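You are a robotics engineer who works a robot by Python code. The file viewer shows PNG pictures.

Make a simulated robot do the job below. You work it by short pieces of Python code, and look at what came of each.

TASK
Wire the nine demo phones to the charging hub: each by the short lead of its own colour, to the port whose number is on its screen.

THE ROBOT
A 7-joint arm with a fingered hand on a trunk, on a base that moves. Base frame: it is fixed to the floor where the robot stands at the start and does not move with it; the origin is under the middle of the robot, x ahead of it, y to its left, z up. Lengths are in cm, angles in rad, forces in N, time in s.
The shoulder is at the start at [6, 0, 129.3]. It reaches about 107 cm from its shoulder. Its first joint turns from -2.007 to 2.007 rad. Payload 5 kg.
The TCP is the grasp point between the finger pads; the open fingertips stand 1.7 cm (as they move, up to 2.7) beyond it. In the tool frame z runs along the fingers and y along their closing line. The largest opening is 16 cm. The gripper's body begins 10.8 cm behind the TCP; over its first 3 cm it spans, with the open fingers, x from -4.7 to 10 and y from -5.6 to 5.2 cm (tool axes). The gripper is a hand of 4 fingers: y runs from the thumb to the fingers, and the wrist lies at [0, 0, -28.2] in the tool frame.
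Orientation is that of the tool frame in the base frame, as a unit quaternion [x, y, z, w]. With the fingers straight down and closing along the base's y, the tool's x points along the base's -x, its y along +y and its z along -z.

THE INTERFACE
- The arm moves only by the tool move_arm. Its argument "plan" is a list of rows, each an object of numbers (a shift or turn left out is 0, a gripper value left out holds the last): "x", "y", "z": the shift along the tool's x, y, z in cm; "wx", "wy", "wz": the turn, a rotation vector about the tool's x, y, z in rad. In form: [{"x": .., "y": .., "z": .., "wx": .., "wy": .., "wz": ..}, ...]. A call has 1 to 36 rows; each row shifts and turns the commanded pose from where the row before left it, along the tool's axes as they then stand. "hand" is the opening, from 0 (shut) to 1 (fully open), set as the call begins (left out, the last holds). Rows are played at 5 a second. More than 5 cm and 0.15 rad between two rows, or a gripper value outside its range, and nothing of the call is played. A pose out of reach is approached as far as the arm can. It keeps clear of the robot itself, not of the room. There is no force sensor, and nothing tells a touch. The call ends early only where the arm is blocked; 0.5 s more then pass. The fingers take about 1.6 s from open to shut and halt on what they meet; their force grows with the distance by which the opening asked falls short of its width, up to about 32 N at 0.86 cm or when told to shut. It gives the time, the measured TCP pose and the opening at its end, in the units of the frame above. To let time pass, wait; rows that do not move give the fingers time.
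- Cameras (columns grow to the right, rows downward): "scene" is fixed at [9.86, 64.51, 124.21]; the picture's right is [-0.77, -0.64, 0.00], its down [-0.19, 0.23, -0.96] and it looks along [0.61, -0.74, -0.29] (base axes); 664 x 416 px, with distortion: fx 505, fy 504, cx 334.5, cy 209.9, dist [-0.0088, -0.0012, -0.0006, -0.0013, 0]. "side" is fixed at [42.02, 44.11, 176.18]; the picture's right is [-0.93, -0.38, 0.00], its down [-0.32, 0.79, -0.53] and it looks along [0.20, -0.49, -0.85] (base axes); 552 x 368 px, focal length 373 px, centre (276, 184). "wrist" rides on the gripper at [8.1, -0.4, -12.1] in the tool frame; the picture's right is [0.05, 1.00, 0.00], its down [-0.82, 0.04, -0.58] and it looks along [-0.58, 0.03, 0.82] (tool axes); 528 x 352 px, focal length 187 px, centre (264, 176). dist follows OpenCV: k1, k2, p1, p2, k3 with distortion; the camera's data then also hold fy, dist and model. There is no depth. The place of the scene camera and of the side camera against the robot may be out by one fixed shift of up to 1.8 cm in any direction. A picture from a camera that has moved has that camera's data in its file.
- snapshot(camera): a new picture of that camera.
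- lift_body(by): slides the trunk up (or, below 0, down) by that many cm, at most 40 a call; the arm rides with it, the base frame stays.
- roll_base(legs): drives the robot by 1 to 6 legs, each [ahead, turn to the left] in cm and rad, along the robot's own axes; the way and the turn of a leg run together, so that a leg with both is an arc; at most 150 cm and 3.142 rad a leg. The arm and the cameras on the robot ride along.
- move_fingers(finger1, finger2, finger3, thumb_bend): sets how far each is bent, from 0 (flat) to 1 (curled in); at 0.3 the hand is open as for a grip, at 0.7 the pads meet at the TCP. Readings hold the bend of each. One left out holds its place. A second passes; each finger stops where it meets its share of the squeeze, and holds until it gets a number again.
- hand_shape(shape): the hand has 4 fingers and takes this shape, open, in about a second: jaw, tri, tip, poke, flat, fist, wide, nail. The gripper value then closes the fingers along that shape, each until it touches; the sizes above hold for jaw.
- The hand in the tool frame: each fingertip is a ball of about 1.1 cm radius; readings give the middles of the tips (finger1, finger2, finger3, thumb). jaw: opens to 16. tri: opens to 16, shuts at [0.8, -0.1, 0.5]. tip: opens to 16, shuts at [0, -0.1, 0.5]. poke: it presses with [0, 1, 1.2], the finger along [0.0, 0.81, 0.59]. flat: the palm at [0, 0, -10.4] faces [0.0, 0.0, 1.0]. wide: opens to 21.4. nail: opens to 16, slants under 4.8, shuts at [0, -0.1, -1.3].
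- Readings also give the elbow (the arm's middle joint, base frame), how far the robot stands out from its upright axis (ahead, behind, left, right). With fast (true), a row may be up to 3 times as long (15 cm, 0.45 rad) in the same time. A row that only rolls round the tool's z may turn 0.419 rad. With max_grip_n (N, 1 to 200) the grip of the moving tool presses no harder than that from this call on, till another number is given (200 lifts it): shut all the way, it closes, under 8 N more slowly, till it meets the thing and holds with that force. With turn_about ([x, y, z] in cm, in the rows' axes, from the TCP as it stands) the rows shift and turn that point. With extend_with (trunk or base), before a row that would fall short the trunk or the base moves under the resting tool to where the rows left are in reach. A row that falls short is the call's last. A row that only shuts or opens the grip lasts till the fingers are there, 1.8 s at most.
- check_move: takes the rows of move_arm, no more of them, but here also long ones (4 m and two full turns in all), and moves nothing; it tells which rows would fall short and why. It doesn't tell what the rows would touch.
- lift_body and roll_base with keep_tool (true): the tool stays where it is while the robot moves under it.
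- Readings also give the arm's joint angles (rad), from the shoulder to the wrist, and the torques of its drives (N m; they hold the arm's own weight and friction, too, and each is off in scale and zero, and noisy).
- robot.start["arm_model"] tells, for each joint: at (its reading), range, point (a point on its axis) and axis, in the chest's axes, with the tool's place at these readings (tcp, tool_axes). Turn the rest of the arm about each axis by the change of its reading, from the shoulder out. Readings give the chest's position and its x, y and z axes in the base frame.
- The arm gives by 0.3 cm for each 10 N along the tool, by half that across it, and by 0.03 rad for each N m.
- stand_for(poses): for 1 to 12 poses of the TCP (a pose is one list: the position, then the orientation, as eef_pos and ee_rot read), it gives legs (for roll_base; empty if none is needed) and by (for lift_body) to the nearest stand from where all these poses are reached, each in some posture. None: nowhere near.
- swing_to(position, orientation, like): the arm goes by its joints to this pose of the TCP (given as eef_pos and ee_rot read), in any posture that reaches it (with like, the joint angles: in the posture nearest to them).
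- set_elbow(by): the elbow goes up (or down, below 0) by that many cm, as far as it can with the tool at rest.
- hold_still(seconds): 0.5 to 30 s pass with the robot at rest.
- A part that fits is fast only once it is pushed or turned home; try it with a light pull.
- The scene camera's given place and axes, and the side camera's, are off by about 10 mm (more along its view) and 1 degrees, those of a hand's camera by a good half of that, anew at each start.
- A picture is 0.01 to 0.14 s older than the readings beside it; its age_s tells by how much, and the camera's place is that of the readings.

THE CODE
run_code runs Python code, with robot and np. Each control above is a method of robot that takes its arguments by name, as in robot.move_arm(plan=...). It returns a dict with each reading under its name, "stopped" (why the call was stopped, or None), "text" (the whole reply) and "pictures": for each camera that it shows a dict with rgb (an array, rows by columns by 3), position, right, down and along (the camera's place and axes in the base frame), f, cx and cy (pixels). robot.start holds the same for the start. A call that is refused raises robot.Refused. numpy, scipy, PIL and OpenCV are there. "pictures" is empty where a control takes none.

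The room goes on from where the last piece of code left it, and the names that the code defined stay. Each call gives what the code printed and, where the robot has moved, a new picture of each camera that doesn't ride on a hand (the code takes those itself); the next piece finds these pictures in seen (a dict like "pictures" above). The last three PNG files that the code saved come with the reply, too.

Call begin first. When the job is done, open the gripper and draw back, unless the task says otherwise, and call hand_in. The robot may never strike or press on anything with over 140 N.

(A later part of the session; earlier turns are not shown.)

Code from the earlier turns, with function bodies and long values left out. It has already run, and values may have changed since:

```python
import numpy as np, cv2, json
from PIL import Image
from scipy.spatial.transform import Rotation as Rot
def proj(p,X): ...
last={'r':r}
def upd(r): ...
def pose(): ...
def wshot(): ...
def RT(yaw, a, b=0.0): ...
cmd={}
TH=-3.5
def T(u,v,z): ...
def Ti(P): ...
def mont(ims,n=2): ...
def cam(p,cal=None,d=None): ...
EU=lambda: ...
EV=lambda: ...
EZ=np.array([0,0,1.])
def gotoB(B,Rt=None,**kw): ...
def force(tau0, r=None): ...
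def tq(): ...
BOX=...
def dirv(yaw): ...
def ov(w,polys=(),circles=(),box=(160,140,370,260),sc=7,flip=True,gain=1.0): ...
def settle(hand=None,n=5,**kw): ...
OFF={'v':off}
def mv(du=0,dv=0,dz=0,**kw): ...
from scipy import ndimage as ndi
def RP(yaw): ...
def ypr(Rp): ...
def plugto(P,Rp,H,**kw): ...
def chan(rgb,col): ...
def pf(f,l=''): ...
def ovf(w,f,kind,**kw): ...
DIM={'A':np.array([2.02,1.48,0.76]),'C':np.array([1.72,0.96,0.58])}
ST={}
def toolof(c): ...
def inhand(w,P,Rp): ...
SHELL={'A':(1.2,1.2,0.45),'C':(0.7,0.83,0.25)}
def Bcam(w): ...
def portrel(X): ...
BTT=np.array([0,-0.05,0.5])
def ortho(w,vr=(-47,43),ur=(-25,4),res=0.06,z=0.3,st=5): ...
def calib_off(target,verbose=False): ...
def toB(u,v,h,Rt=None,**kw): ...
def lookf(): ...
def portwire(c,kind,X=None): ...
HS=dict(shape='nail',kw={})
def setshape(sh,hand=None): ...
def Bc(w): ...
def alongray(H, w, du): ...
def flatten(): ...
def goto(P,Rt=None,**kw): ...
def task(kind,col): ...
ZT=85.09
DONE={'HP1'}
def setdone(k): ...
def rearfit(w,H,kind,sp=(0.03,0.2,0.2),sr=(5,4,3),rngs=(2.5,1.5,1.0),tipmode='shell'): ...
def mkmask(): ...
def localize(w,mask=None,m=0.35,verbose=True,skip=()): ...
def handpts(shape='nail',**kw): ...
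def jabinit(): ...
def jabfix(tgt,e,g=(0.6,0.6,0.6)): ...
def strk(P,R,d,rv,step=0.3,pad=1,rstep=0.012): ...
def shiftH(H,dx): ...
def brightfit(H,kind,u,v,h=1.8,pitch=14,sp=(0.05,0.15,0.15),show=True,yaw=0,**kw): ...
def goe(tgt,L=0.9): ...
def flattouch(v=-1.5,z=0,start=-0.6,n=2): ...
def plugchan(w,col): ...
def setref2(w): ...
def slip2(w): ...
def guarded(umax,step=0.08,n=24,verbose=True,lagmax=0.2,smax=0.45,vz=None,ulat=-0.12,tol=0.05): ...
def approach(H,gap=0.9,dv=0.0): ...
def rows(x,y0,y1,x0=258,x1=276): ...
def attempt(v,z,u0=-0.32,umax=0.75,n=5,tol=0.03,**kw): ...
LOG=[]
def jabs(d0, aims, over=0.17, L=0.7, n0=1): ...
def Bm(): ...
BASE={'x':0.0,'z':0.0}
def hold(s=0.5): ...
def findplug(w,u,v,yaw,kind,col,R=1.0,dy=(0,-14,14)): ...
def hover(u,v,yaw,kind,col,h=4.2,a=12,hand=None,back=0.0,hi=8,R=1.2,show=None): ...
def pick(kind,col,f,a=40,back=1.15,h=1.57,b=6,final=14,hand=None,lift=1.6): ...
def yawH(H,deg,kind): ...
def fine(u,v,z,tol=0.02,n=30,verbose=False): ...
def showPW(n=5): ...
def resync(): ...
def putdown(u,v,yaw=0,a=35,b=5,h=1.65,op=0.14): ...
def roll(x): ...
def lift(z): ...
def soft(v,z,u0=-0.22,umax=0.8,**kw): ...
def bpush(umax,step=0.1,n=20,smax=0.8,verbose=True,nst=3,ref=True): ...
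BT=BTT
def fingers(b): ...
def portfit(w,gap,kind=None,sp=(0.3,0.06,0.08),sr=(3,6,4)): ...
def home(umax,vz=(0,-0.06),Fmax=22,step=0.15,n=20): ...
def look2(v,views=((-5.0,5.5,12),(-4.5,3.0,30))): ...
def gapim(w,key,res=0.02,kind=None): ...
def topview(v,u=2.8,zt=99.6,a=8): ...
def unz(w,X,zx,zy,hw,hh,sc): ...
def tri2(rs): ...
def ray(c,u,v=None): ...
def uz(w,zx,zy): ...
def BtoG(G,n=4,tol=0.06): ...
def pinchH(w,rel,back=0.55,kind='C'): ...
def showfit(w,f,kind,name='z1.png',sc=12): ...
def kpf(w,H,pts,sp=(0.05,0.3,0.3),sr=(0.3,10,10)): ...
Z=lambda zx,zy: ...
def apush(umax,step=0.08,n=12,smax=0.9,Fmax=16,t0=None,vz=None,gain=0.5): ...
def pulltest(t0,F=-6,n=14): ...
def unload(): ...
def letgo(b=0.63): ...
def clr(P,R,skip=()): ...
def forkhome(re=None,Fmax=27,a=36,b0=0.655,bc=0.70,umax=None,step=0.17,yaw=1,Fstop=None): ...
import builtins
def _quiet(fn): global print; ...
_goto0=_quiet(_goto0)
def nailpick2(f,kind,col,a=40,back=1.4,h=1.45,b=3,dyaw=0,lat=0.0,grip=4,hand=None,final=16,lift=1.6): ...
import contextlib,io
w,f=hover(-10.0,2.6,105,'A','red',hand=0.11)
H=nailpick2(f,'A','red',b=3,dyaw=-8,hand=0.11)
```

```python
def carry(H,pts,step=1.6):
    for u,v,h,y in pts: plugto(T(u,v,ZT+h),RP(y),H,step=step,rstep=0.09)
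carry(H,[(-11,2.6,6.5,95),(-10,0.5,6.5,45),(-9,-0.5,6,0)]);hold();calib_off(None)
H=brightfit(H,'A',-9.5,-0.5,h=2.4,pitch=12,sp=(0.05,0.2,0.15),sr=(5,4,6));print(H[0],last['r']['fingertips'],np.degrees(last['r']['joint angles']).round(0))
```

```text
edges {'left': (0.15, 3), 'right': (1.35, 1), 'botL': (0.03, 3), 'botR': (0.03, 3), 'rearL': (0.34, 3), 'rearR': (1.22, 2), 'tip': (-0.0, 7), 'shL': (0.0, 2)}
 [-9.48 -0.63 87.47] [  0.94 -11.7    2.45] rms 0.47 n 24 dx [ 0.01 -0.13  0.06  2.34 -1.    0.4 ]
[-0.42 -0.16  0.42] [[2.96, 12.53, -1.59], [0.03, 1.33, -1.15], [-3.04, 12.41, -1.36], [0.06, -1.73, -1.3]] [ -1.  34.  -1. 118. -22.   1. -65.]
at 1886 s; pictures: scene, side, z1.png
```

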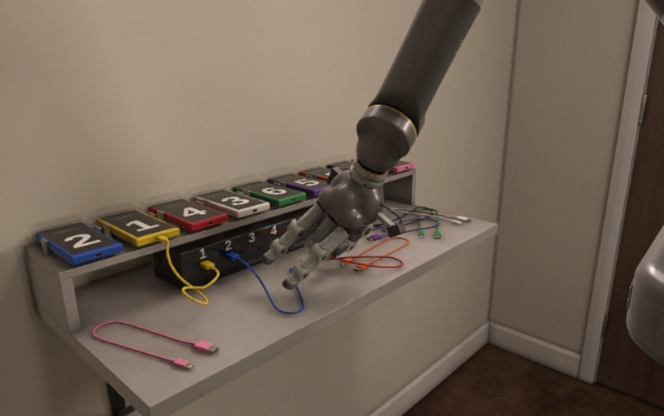

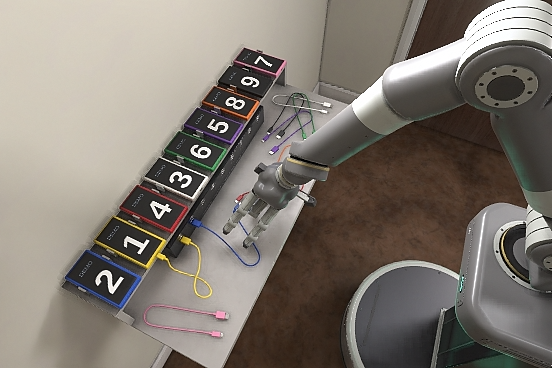

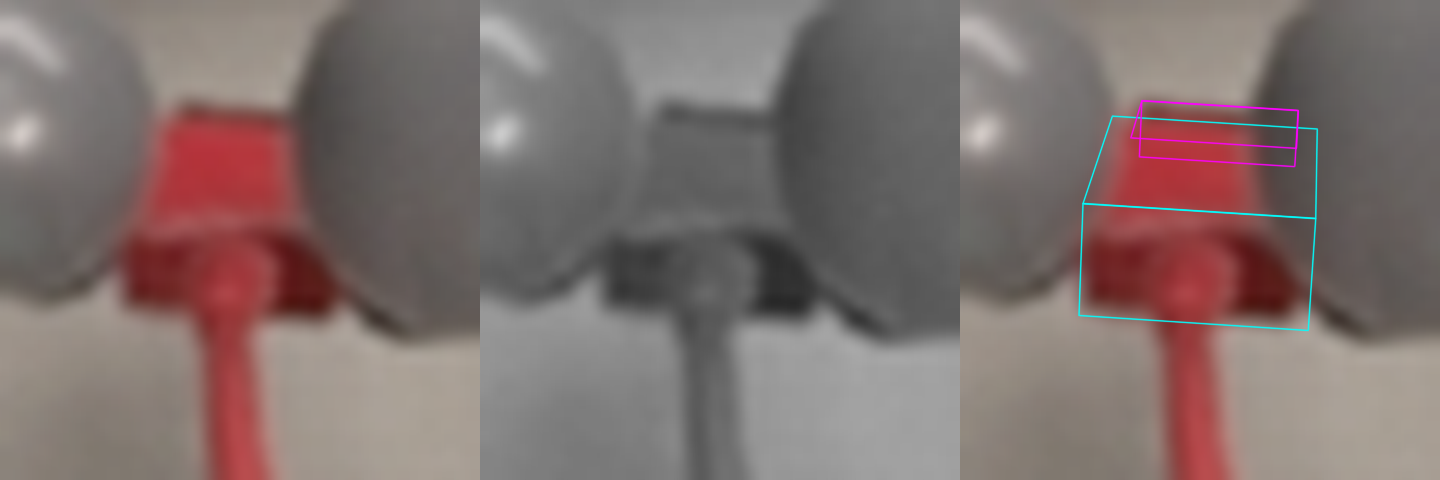

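```python
def approach(H,gap=0.7,dv=0.0,need=0.33):
    ST['H']=H;k=ST['kind'];Lt=DIM[k][0]/2+SHELL[k][0]
    for pu in range(0,8):
        Rq=RP(0)*Rot.from_euler('y',-pu,degrees=True);Rt=Rq*H[1].inv();P=ST['port']+need*EU()-Rq.apply([Lt,0,0]);o=clr(P-Rt.apply(H[0]),Rt,skip=('table',))
        if min([x for n_,x in o.items() if n_[-2:] in('f3','f1')]+[9])>0.05: break
    print('  tool b,a,yaw',((RT(TH,0).inv()*Rt).as_rotvec(degrees=True)*[-1,-1,-1]).round(1),'pitch',pu,{a_:b_ for a_,b_ in o.items() if b_<0.7})
    at=lambda g:ST['port']-g*EU()+dv*EV()-Rq.apply([Lt,0,0])
    plugto(at(gap+2.0),Rq,H,step=1.5,rstep=0.08,pad=1);w=calib_off(None);plugto(at(gap),Rq,H,step=0.7,pad=1);w,e=lookf();print('  at',e.round(2),ST['nloc'],np.round(ypr(ST['f'][1]),1))
def short(L): return ' '.join('%.2f'%l[0] for l in L)+' | v,z %.2f %.2f -> %.2f %.2f | slip %.1f %.1f'%(L[0][1],L[0][2],L[-1][1],L[-1][2],L[-1][3],L[-1][4])
def enter(H,aims=((0,-0.02),(0.0,-0.07),(0.06,0.0),(-0.06,0.0),(0,0.05)),touch=True,smax=1.2,dv=None,dmin=0.09):
    dv=dv or (-1.6 if ST['kind']=='A' else -1.2);approach(H,dv=dv if touch else 0)
    if touch:
        fine(-0.4,dv,0,tol=0.1);why,L=bpush(0.6,smax=smax,nst=2,verbose=False);d0=L[-1,0];print('  flat',why,short(L));roll(-0.7)
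        if why!='stall': return 'touch '+why
        ST['H']=H=alongray(H,ST['wb'],-d0);mv(0,-dv,0,check=False)
    for v,z in aims:
        if not fine(-0.27,v,z,tol=0.025): return 'nofine'
        why,L=bpush(0.55,smax=smax,verbose=False);print('  port',why,short(L));LOG.append((ST['key'],v,z,why,L[-1].round(2).tolist()))
        if why=='slip': showPW(6);return 'slip'
        if L[-1,0]>dmin: showPW(6);return 'in'
        roll(-0.6)
    return 'no'
Hraw=H;H=alongray(yawH(H,0.6,'A'),ST['wb'],0.11);carry(H,[(-7,1.5,3.8,0)]);print(enter(H),BASE)
```

```text
tool b,a,yaw [-1.6 46.  -0.6] pitch 7 {'hub/f3': 0.01}
  at [-0.71 -1.63 -0.08] 7 [ 0.8  6.  -0.1]
  fine r [-0.43 -1.58 -0.  ]
  flat stall -0.30 -0.21 -0.17 -0.15 -0.15 | v,z -1.58 -0.00 -> -1.52 -0.03 | slip -0.0 -0.0
  fine Mmmmmmmm [-0.33 -0.02 -0.03]
  port stall -0.26 -0.14 -0.03 0.05 0.09 0.10 0.15 0.18 0.19 0.20 0.24 0.25 0.26 0.27 | v,z -0.01 0.00 -> 0.02 -0.21 | slip 1.2 0.7
in {'x': np.float64(2.042492171110087), 'z': np.float64(0.009475993401593996)}
at 1911 s; pictures: scene, side, a.png
```

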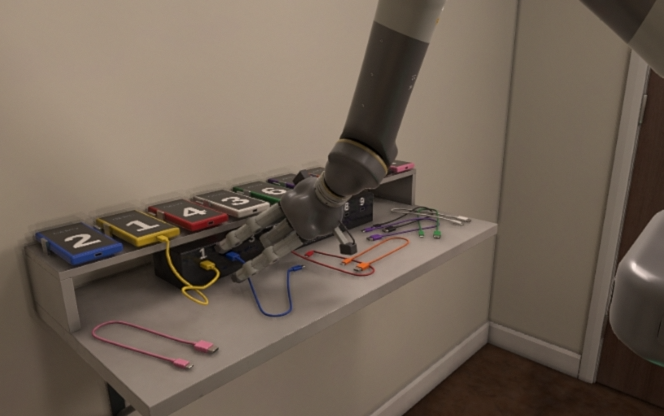

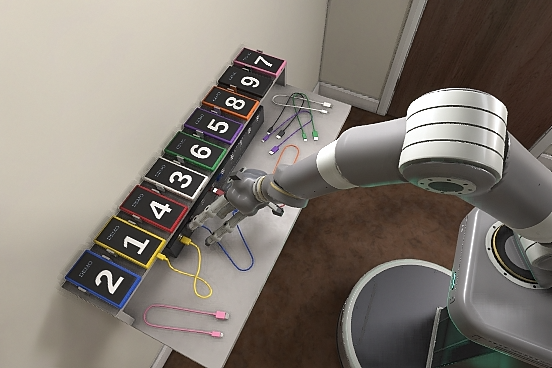

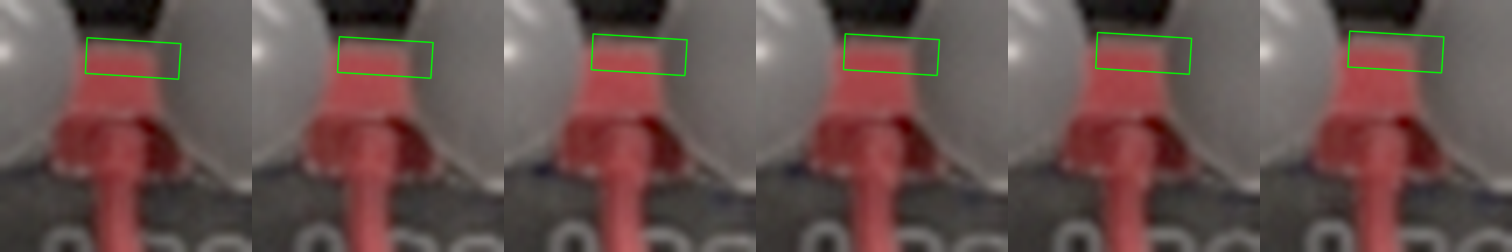

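```python
mv(0.05,0,0.25,check=False);mv(0.05,0,0.25,check=False);hold();w,e=lookf();print(e,slip2(w));wq=w
why,L=bpush(0.55,smax=9,verbose=False,nst=2,step=0.15);print(why,short(L));p,R=toolof(cam(ST['w']));print(clr(p,R))
why,L=apush(0.42,step=0.08,n=4,smax=0.6,Fmax=3.5);wr=ST['w']
unload();settle(0.10);hold();w,e=lookf()
Image.fromarray(mont([ov(x,portwire(cam(x),'A'),box=(244,142,288,186),sc=9,gain=1.6) for x in (wq,wr,w)],3)).save('a.png')
```

```text
[0.3  0.05 0.23] [-1.75 -0.05 -0.15]
stall 0.33 0.34 | v,z 0.04 0.23 -> 0.04 0.22 | slip -0.0 -0.0
{'hub/f3': 0.26, 'shelf/f3': 1.35}
   force [0.33 0.04 0.22|-0.0 -0.1|-2 1 -1] [0.33 0.04 0.21|0.1 -0.0|4 -0 -4]
at 1918 s; pictures: scene, side, a.png
```

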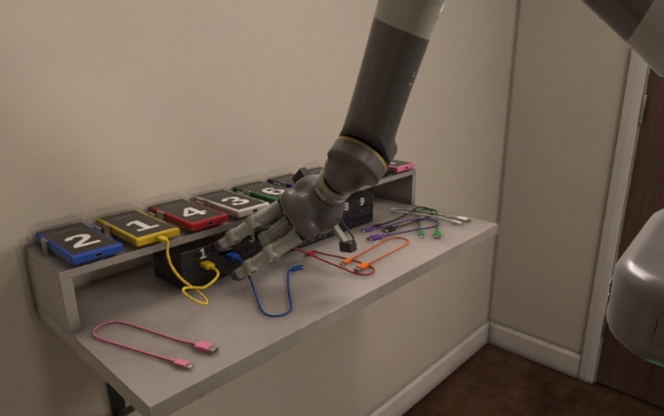

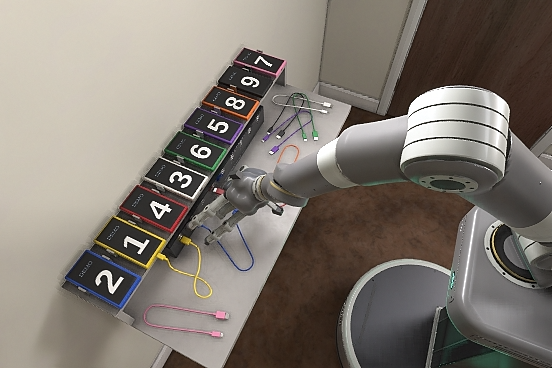

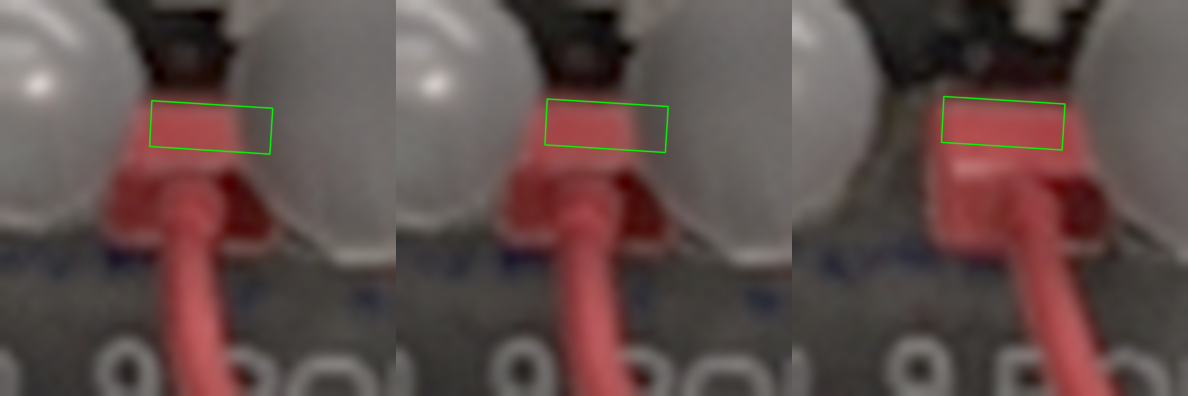

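```python
w1=w;mv(0,-0.3,0,check=False);hold();w2,e=lookf();print(e);mv(-0.3,-0.1,1.2,check=False,step=0.5);hold();w3,e=lookf();f,fr,re=portfit(w3,0.65,sp=(0.1,0.15,0.05),sr=(3,4,8))
Image.fromarray(mont([ov(x,portwire(cam(x),'A'),box=(240,136,288,186),sc=8,gain=1.6) for x in (w1,w2,w3)],3)).save('a.png')
```

```text
[ 0.26 -0.16  0.16]
  front [-0.72 -0.3   0.01] rear [-2.71  0.04 -0.09] [-9.6  2.7 -0.6] 0.49 32
at 1920 s; pictures: scene, side, a.png
```

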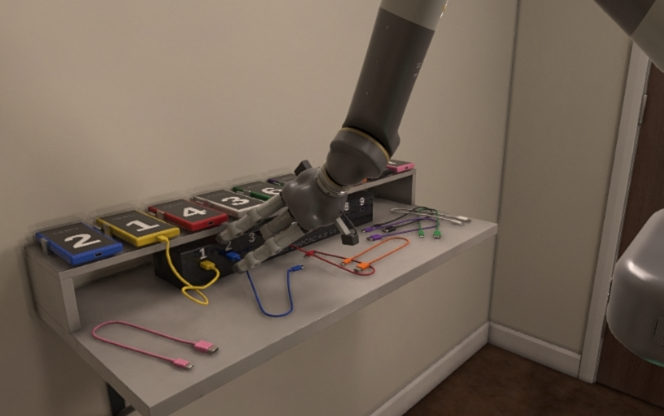

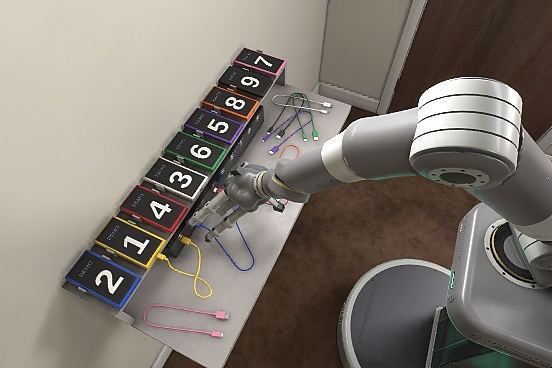

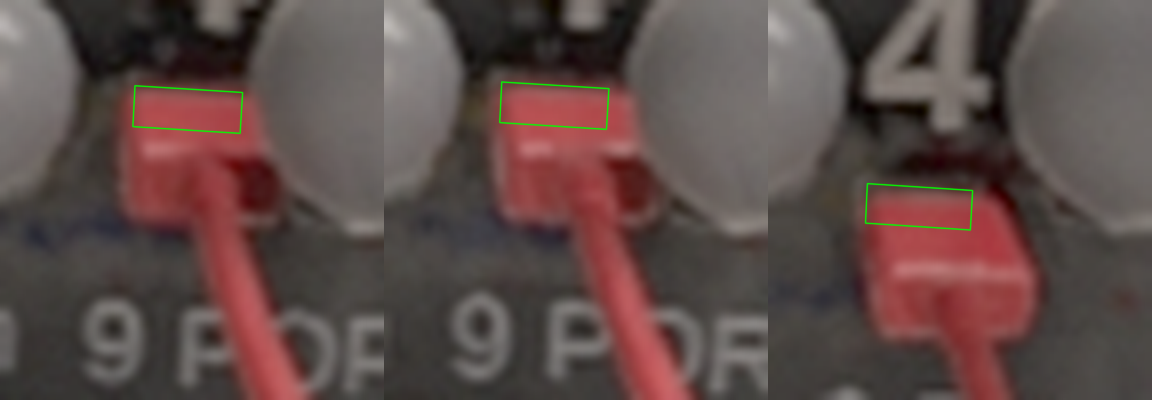

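```python
def hangfit(w,depth=0.3):
    kind=ST['kind'];d=DIM[kind];Lt=d[0]/2+SHELL[kind][0];c=cam(w);ch=chan(w['rgb'],ST['col']);best=None
    gi=np.array([(x,y,d[2]/2) for x in np.linspace(-.4,.4,5)*d[0] for y in np.linspace(-.38,.38,5)*d[1]]+[(-d[0]/2,y,-d[2]*.3) for y in np.linspace(-.38,.38,5)*d[1]])
    go=np.array([(x,s*(d[1]/2+0.25),z) for x,z in [(-d[0]/2,-d[2]*.3),(-d[0]/2,0),(-d[0]/2,d[2]*.4),(-d[0]/4,d[2]*.4),(0,d[2]*.4)] for s in(-1,1)]+[(-d[0]/2,s*y*d[1],-d[2]/2-0.2) for s in(-1,1) for y in(.36,.45)])
    for y in np.arange(-16,16.1,1):
        for p in np.arange(-14,6.1,1):
            R_=RP(y)*Rot.from_euler('y',p,degrees=True);P=ST['port']+depth*EU()-R_.apply([Lt,0,0]);m=lambda X:ndi.map_coordinates(ch,(proj(c,P+R_.apply(X))-0.5).T[::-1],order=1,mode='nearest').mean()
            s=m(gi)-m(go)
            if best is None or s>best[0]: best=(s,y,p,P,R_)
    s,y,p,P,R_=best;re=portrel(P-R_.apply([d[0]/2+0.04,0,0]));print('  hang yaw %d pitch %d rear'%(y,-p),re.round(2),'score %.3f'%s);return P,R_,re
def tipshape():
    HS['shape']='tip';HS['kw']={};globals()['BT']=BTT
def forkhome(Fmax=27,a=46,b0=0.655,bc=0.70,step=0.17,yaw=1,depth=0.3):
    kind=ST['kind'];Lb=DIM[kind][0]+0.08;R_=RT(TH+yaw,a,4);u0=-Lb-SHELL[kind][0]+depth
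    upd(robot.move_arm(plan=[{}],max_grip_n=200));fingers(b0);tipshape()
    gotoB(ST['port']+(u0-1.6)*EU()+1.9*EZ,R_,step=1.5,pad=1);hold();w=calib_off(None);localize(w,skip=ST['skip'],verbose=False);P,Rq,re=hangfit(w,depth);ST['whang']=(w,P,Rq)
    if ST.get('needhang',True) and abs(re[1])>0.75: raise RuntimeError('odd hang')
    t=re+Rq.apply([-0.9,0,0])@np.stack([EU(),EV(),EZ],1);t[0]=re[0]-1.35
    for i in range(4):
        d=t-portrel(Bcam(w))
        if np.abs(d[1:]).max()<0.08 and abs(d[0])<0.2: break
        mv(*(d*(1 if np.abs(d).max()>0.25 else 0.7)),step=1,pad=1,check=False);w=wshot();k=localize(w,skip=ST['skip'],verbose=False)
    fingers(0.685);mv(0.1,-t[1]*0.9,-t[2]*0.6,step=0.15,check=False);r=fingers(bc);why,L=home(-Lb-0.45,vz=(0,-0.03),Fmax=Fmax,step=step)
    mv(-0.9,0,0,check=False,step=0.45);letgo();return why,L
mv(-2.5,0,1.2,step=1.2,check=False);roll(-BASE['x']);why,L=forkhome()
x,P,Rq=ST['whang'];showfit(x,(P,Rq),'A',sc=8)
```

```text
hang yaw 10 pitch 6 rear [-2.7  -0.53 -0.32] score 0.156
   force [-3.94 0.00 -0.25|-1 -0 2|2.43] [-3.84 -0.03 -0.16|1 -0 2|2.35] [-3.72 0.07 -0.15|6 0 2|2.43] [-3.72 0.04 0.15|5 -1 2|2.34] [-3.62 -0.18 0.04|8 -1 0|2.38] [-3.55 -0.19 -0.07|13 -0 1|2.34] [-3.48 0.04 -0.11|11 -0 0|2.39] [-3.15 -0.27 0.02|7 -3 1|2.63] [-3.02 -0.01 -0.10|14 3 0|2.52] [-2.97 -0.07 0.01|11 -1 3|2.48] [-2.95 0.28 -0.09|18 5 1|2.31] [-2.98 0.01 -0.12|22 7 2|2.38] [-2.99 0.04 -0.09|27 7 0|2.38]
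at 1945 s; pictures: scene, side, a.png, z1.png
```

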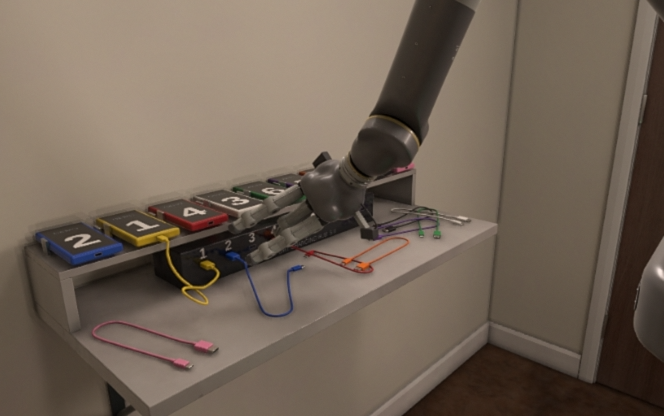

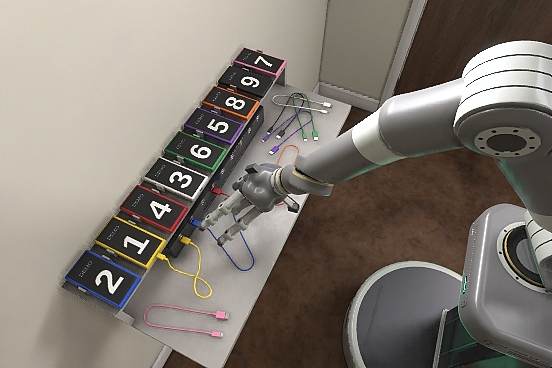

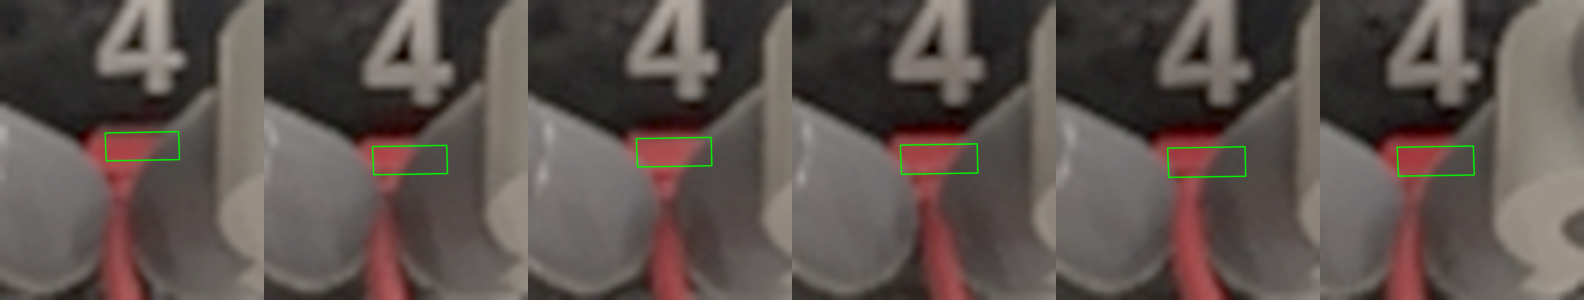

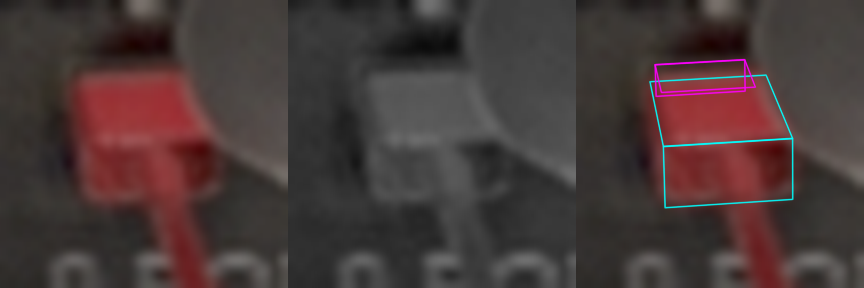

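```python
setdone('HP4')
def check(keys,v,**kw):
    w,k=topview(v,**{**dict(u=1.8,zt=100.0,a=8),**kw});Image.fromarray(np.hstack([cv2.resize(gapim(w,k_),None,fx=1.5,fy=1.5,interpolation=cv2.INTER_CUBIC) for k_ in keys])).save('z1.png');return w
def survey(v=0,h=24,name='a.png',u=-8.5,a=0,**kw):
    p=Ti(pose()[0])
    if p[2]<ZT+16: goto(T(min(p[0],-5),p[1],ZT+16))
    goto(T(u,v,ZT+h),RT(TH,a),pad=2);w=wshot();localize(w,verbose=False,skip=DONE);Image.fromarray(ortho(w,**{**dict(vr=(v-26,v+26),ur=(-25,3),res=0.05),**kw})).save(name);return w
check(['HP1','HP2','HP4'],10);w=survey(0)
```

```text
at 1951 s; pictures: scene, side, z1.png, a.png
```

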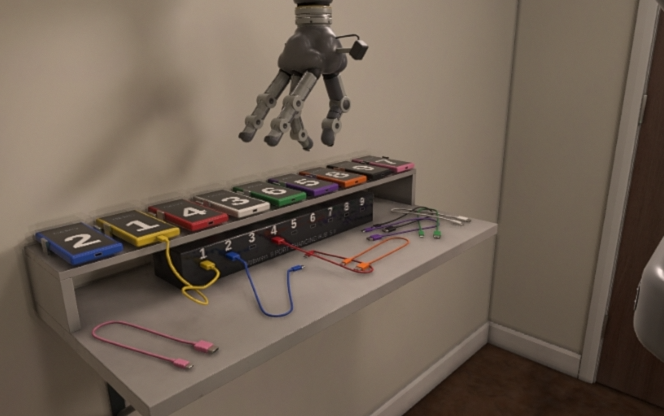

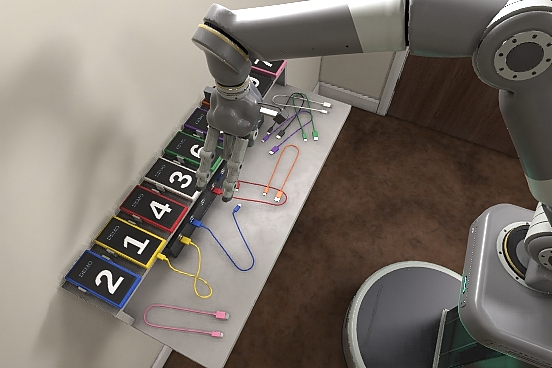

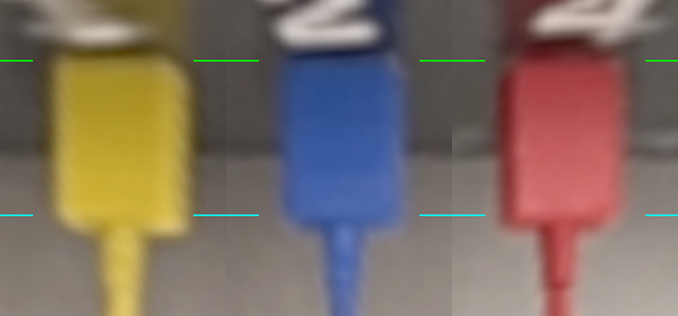

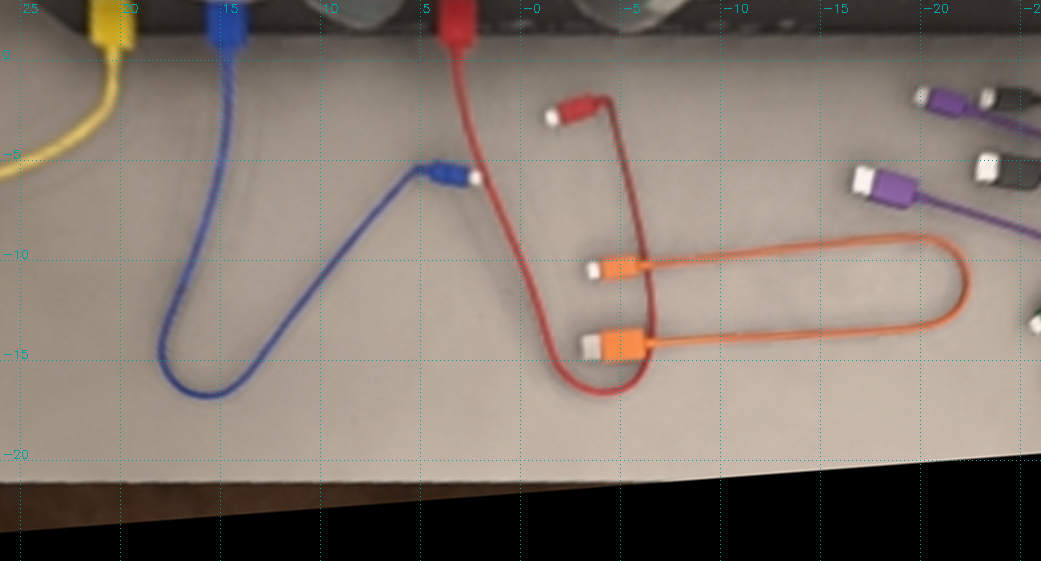

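```python
def cordgrab(u,v,yaw,a=8,b=1,hand=0.10,h=1.33,grip=12):
    R_=RT(TH+yaw,a,b);q=T(u,v,0)-0.2*dirv(yaw);u,v=Ti(q)[:2]
    toB(u,v,7,R_);settle(hand,max_grip_n=32);toB(u,v,2.6,step=1.5,pad=1);hold();w=calib_off(None);t0=tq()
    for hh in (1.6,h+0.1,h,h-0.1):
        toB(u,v,hh,step=0.3,check=False,pad=1);F=force(t0)
        if F[2]<-3: break
    w1=wshot();settle(0.0,max_grip_n=5,n=8);r=settle(0.0,max_grip_n=grip);flatten();w2=wshot();t=r['fingertips'];print('  grab h',hh,'Fz %.0f'%F[2],'gap %.2f'%(t[1][1]-t[3][1]-1.6));return [w,w1,w2]
def tow(path,h=1.75,step=0.8,a=8,b=1):
    for u,v,y in path: toB(u,v,h,RT(TH+y,a,b),step=step,rstep=0.07)
toB(-11,9,14,RT(TH,8));setshape('nail',0.1);flatten()
W=cordgrab(-8.6,7.65,-8);tow([(-8.8,7.7,-8),(-13,6.5,0)]);W.append(wshot())
Image.fromarray(mont([ov(x,box=(204,110,324,220),sc=4,gain=1.3) for x in W],4)).save('a.png')
```

```text
idle [3.04, 12.58, -1.59] [-3.07, 12.69, -1.74]
  idle [3.05, 12.35, -1.4] [-3.01, 12.37, -1.32]
  grab h 1.23 Fz -1 gap 0.11
at 1978 s; pictures: scene, side, a.png
```

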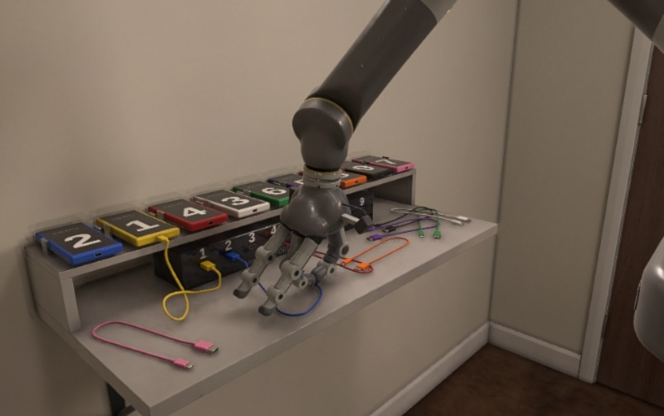

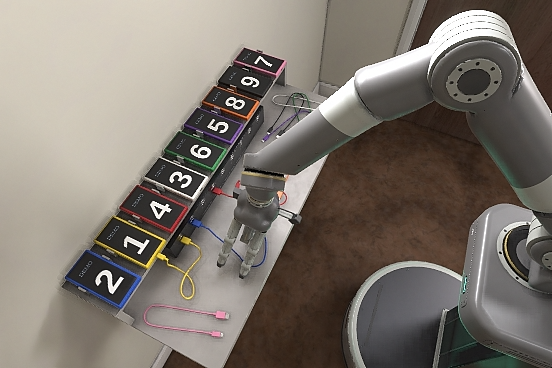

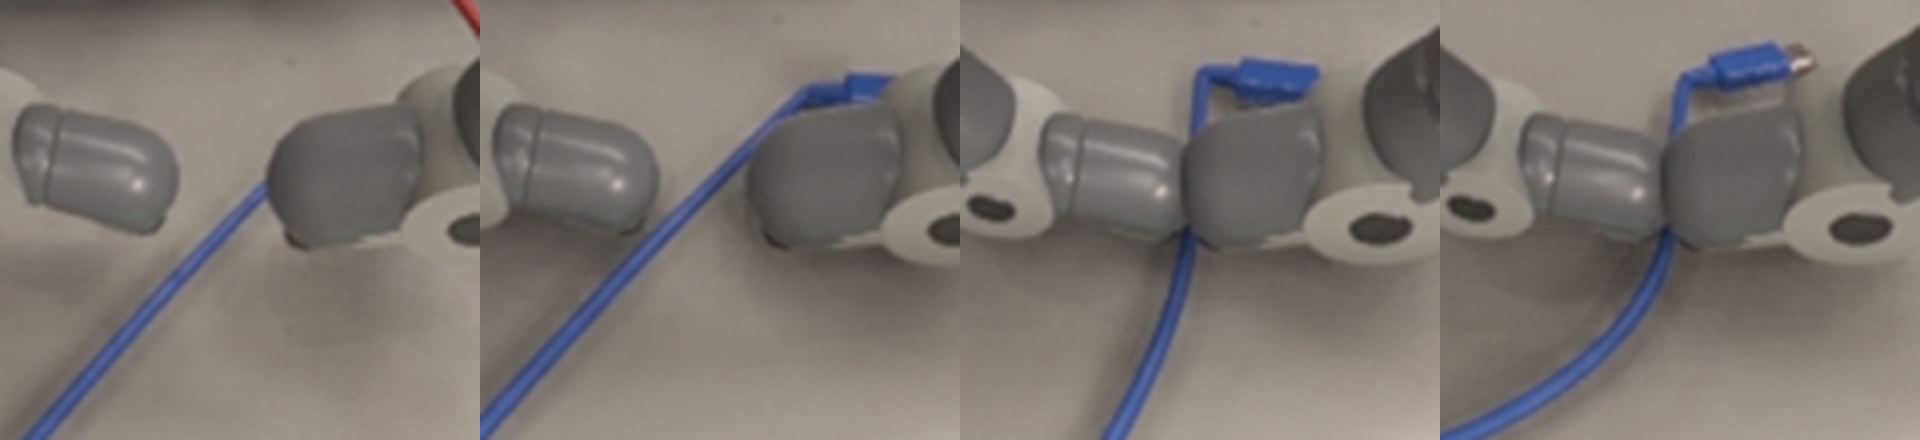

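```python
W=[]
tow([(-13,6.5,0),(-16,6.2,15)],h=1.42);W.append(wshot());tow([(-18.5,4.5,35)],h=1.42);W.append(wshot());tow([(-19.5,2.5,55)],h=1.42);w=wshot();W.append(w);localize(w,verbose=False,skip=DONE)
Image.fromarray(mont([ov(x,box=(204,120,324,230),sc=4,gain=1.3) for x in W],3)).save('a.png')
```

```text
at 1983 s; pictures: scene, side, a.png
```

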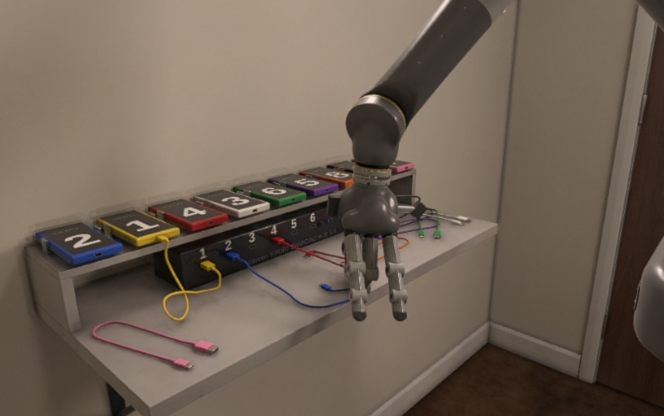

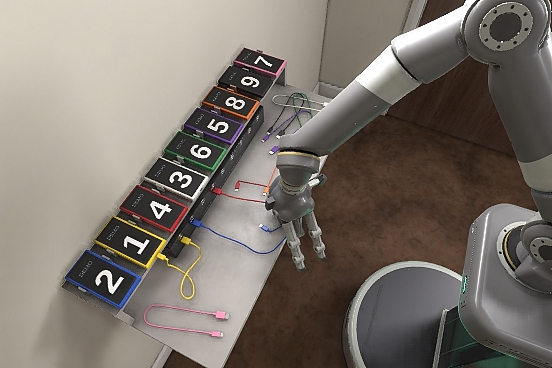

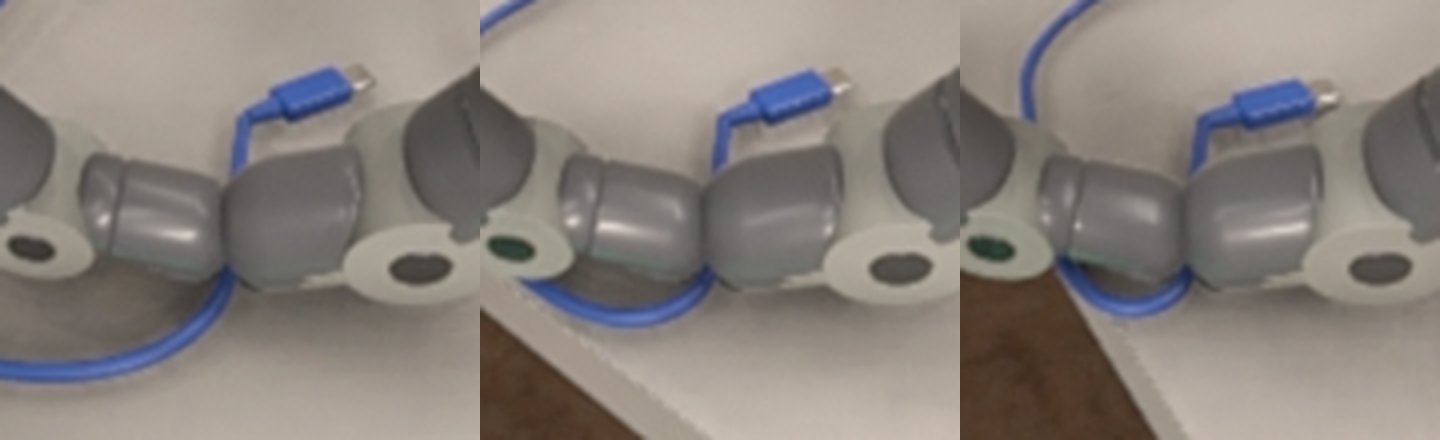

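```python
settle(0.09);mv(0,0,2.5,step=0.8);toB(-14,4,11,RT(TH+10,0),pad=1);hold();w=calib_off(None);Image.fromarray(ortho(w,vr=(-12,20),ur=(-25,0),res=0.035)).save('a.png')
```

```text
at 1988 s; pictures: scene, side, a.png
```

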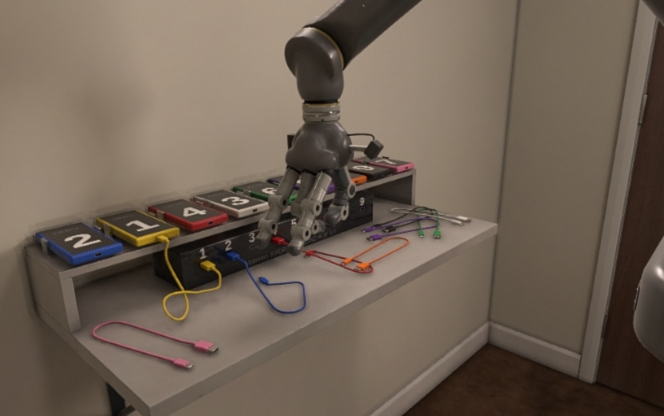

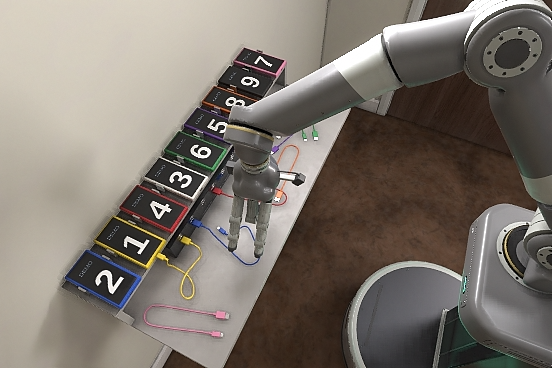

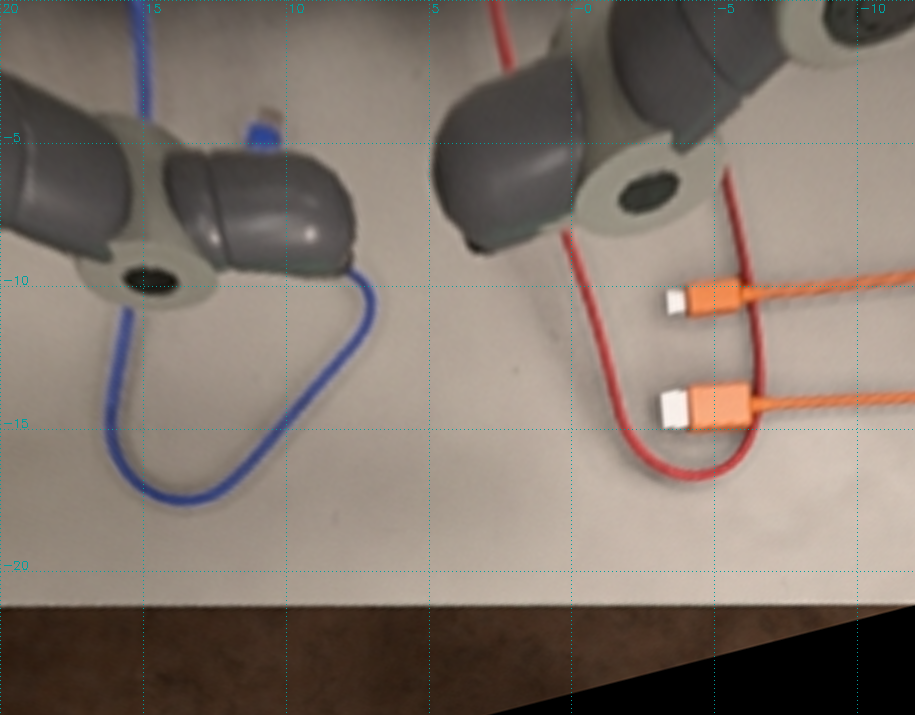

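```python
task('C','blue');toB(-9,10.7,9,RT(TH,20));settle(0.08)
toB(-7.2,10.7,4.6,RT(TH,18),pad=1);hold();w=calib_off(None);f=findplug(w,-5.5,10.7,-10,'C','blue',R=1.2);pf(f)
Image.fromarray(np.hstack([cv2.resize(w['rgb'][::-1,::-1],(900,600)),cv2.resize(ovf(w,f,'C',gain=1.4,sc=10),(600,600))])).save('a.png')
```

```text
[-5.53 10.95 85.38] [-15.66  -0.    -0.  ] rms 0.17 n 34 dx [ 0.    0.    0.   -0.    0.   -0.03]
at 1993 s; pictures: scene, side, a.png
```

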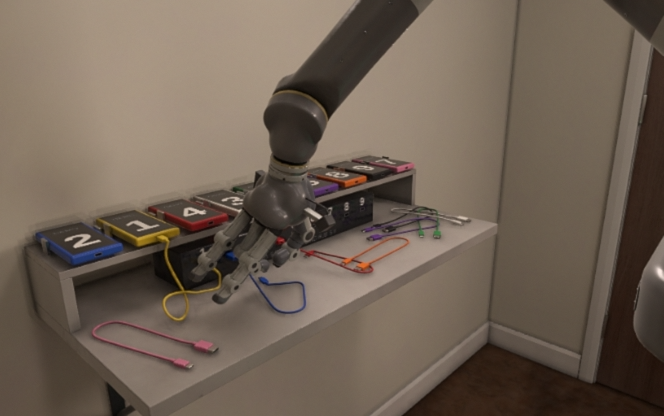

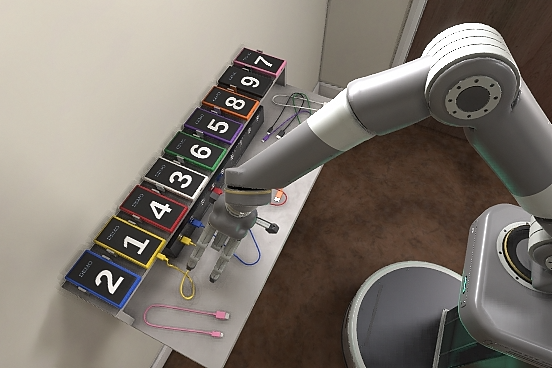

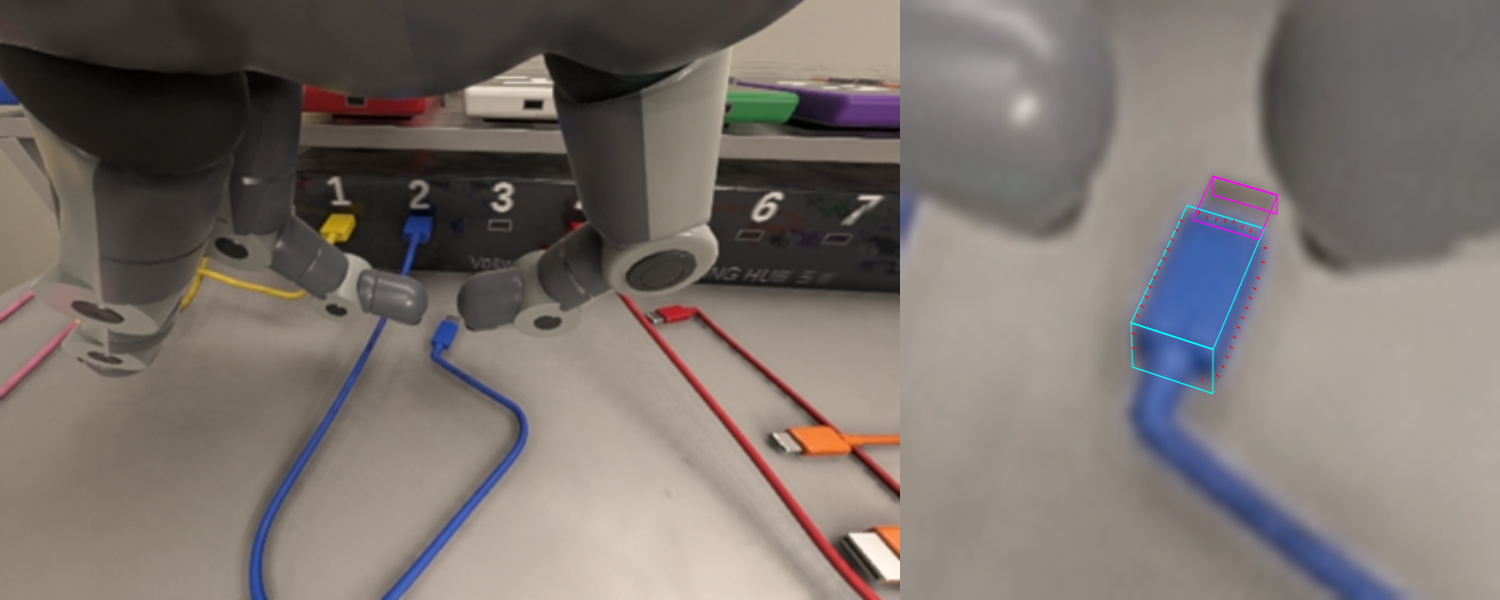

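```python
H=nailpick2(f,'C','blue',a=38,b=6,back=0.9,h=1.36,dyaw=8,hand=0.085,final=14)
H=brightfit(H,'C',-9,9.5,h=2.6,pitch=12,sp=(0.05,0.2,0.15),sr=(5,4,4));print(H[0],last['r']['fingertips'])
```

```text
err [ 0.08 -0.17 -0.56] k 13 Fz 1 n 33 0.62
  err [ 0.06  0.11 -0.07] k 14 Fz -0 n 38 0.53
  err [ 0.    0.01 -0.05] k 13 Fz -1 n 38 0.62
  idle [3.07, 12.41, -1.48] [-2.97, 12.56, -1.74]
  gap 1.06 [ 0.05  1.14 -1.07] [ 0.04 -1.52 -1.23]
  edges {'left': (-0.2, 4), 'right': (-0.17, 4), 'botL': (0.0, 2), 'botR': (0.03, 2), 'topL': (0.72, 1), 'rearL': (-0.18, 1), 'rearR': (-1.02, 2), 'tip': (0.0, 3)}
 [-9.05  9.47 87.71] [  0.6  -12.9    1.27] rms 0.41 n 19 dx [-0.01 -0.05 -0.12  1.69 -0.1  -0.2 ]
[ 0.08 -0.15  0.27] [[2.99, 12.55, -1.63], [0.05, 1.14, -1.07], [-2.97, 12.56, -1.74], [0.04, -1.52, -1.23]]
at 2012 s; pictures: scene, side, a.png, z1.png
```

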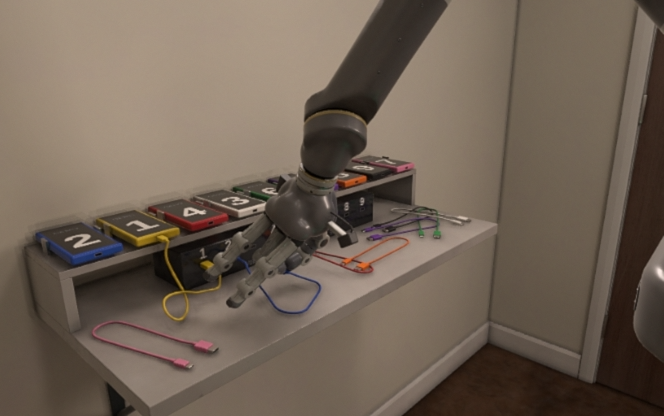

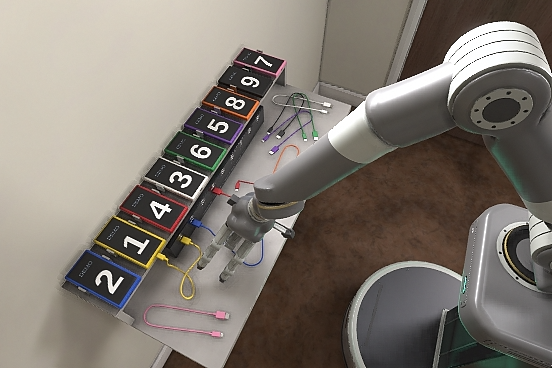

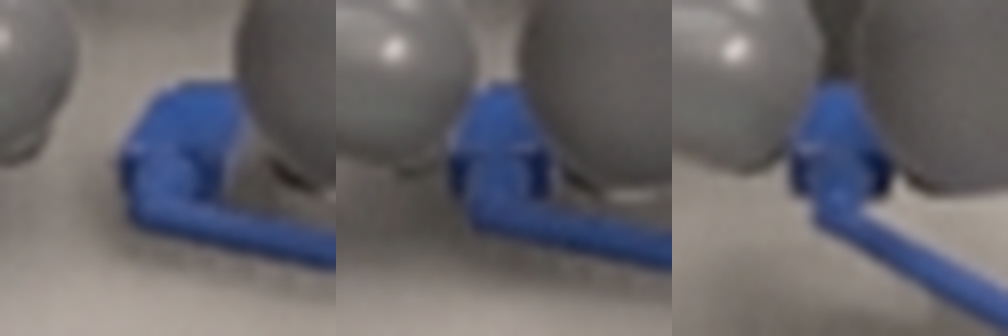

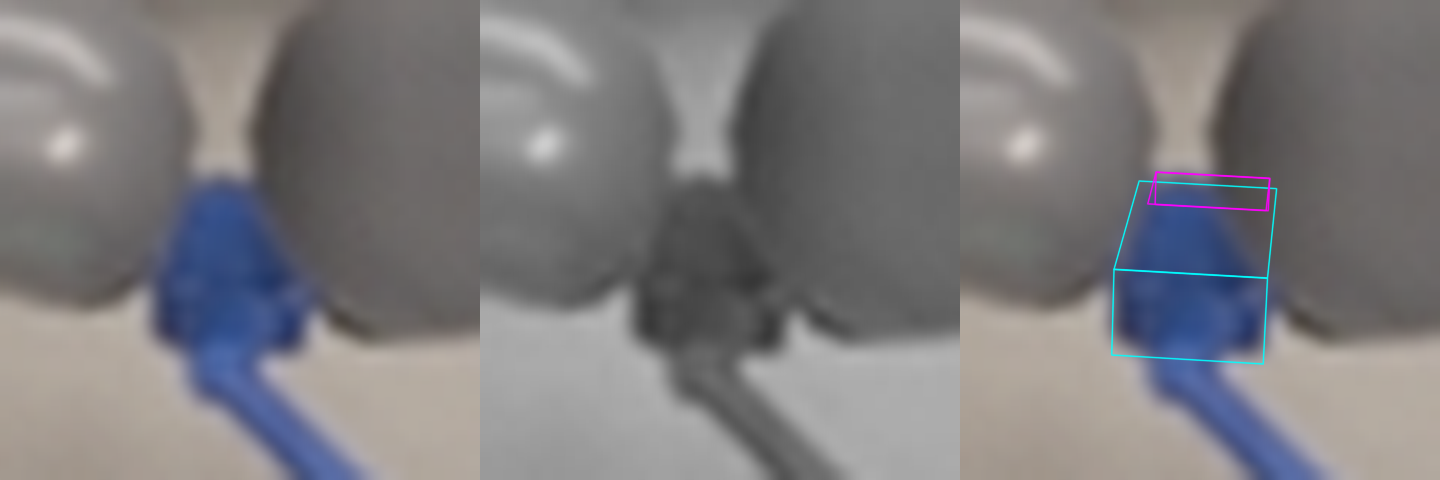

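```python
Hraw=H;wb0=ST['wb'];H=alongray(H,wb0,0.11)
carry(H,[(-11,10,8,0),(-12,13,14.5,0),(-12,26,14.5,0),(-9,35.1,13.5,0)],step=2.2);hold();w=calib_off(None)
plugto(T(-9,35.1,ZT+13.5),RP(0)*Rot.from_euler('y',-14,degrees=True),H,step=1,rstep=0.08,pad=1);hold();w=wshot();localize(w,verbose=False,skip=DONE)
f=rearfit(w,Hraw,'C',sp=(0.02,0.1,0.1),sr=(3,3,2),tipmode='front');pf(f);showfit(w,f,'C');print(last['r']['fingertips'])
```

```text
edges {'left': (0.06, 4), 'right': (0.03, 4), 'botL': (-0.0, 2), 'botR': (-0.02, 2), 'topL': (0.05, 2), 'rearL': (-0.13, 3), 'rearR': (0.19, 3), 'front': (0.0, 5)}
 [-9.15 35.07 98.64] [ 1.29 12.98 -0.97] rms 0.23 n 25 dx [-0.   -0.01 -0.01 -0.69  0.02  0.2 ]
[[2.99, 12.55, -1.63], [0.05, 1.14, -1.07], [-2.97, 12.56, -1.74], [0.04, -1.52, -1.23]]
at 2020 s; pictures: scene, side, z1.png
```

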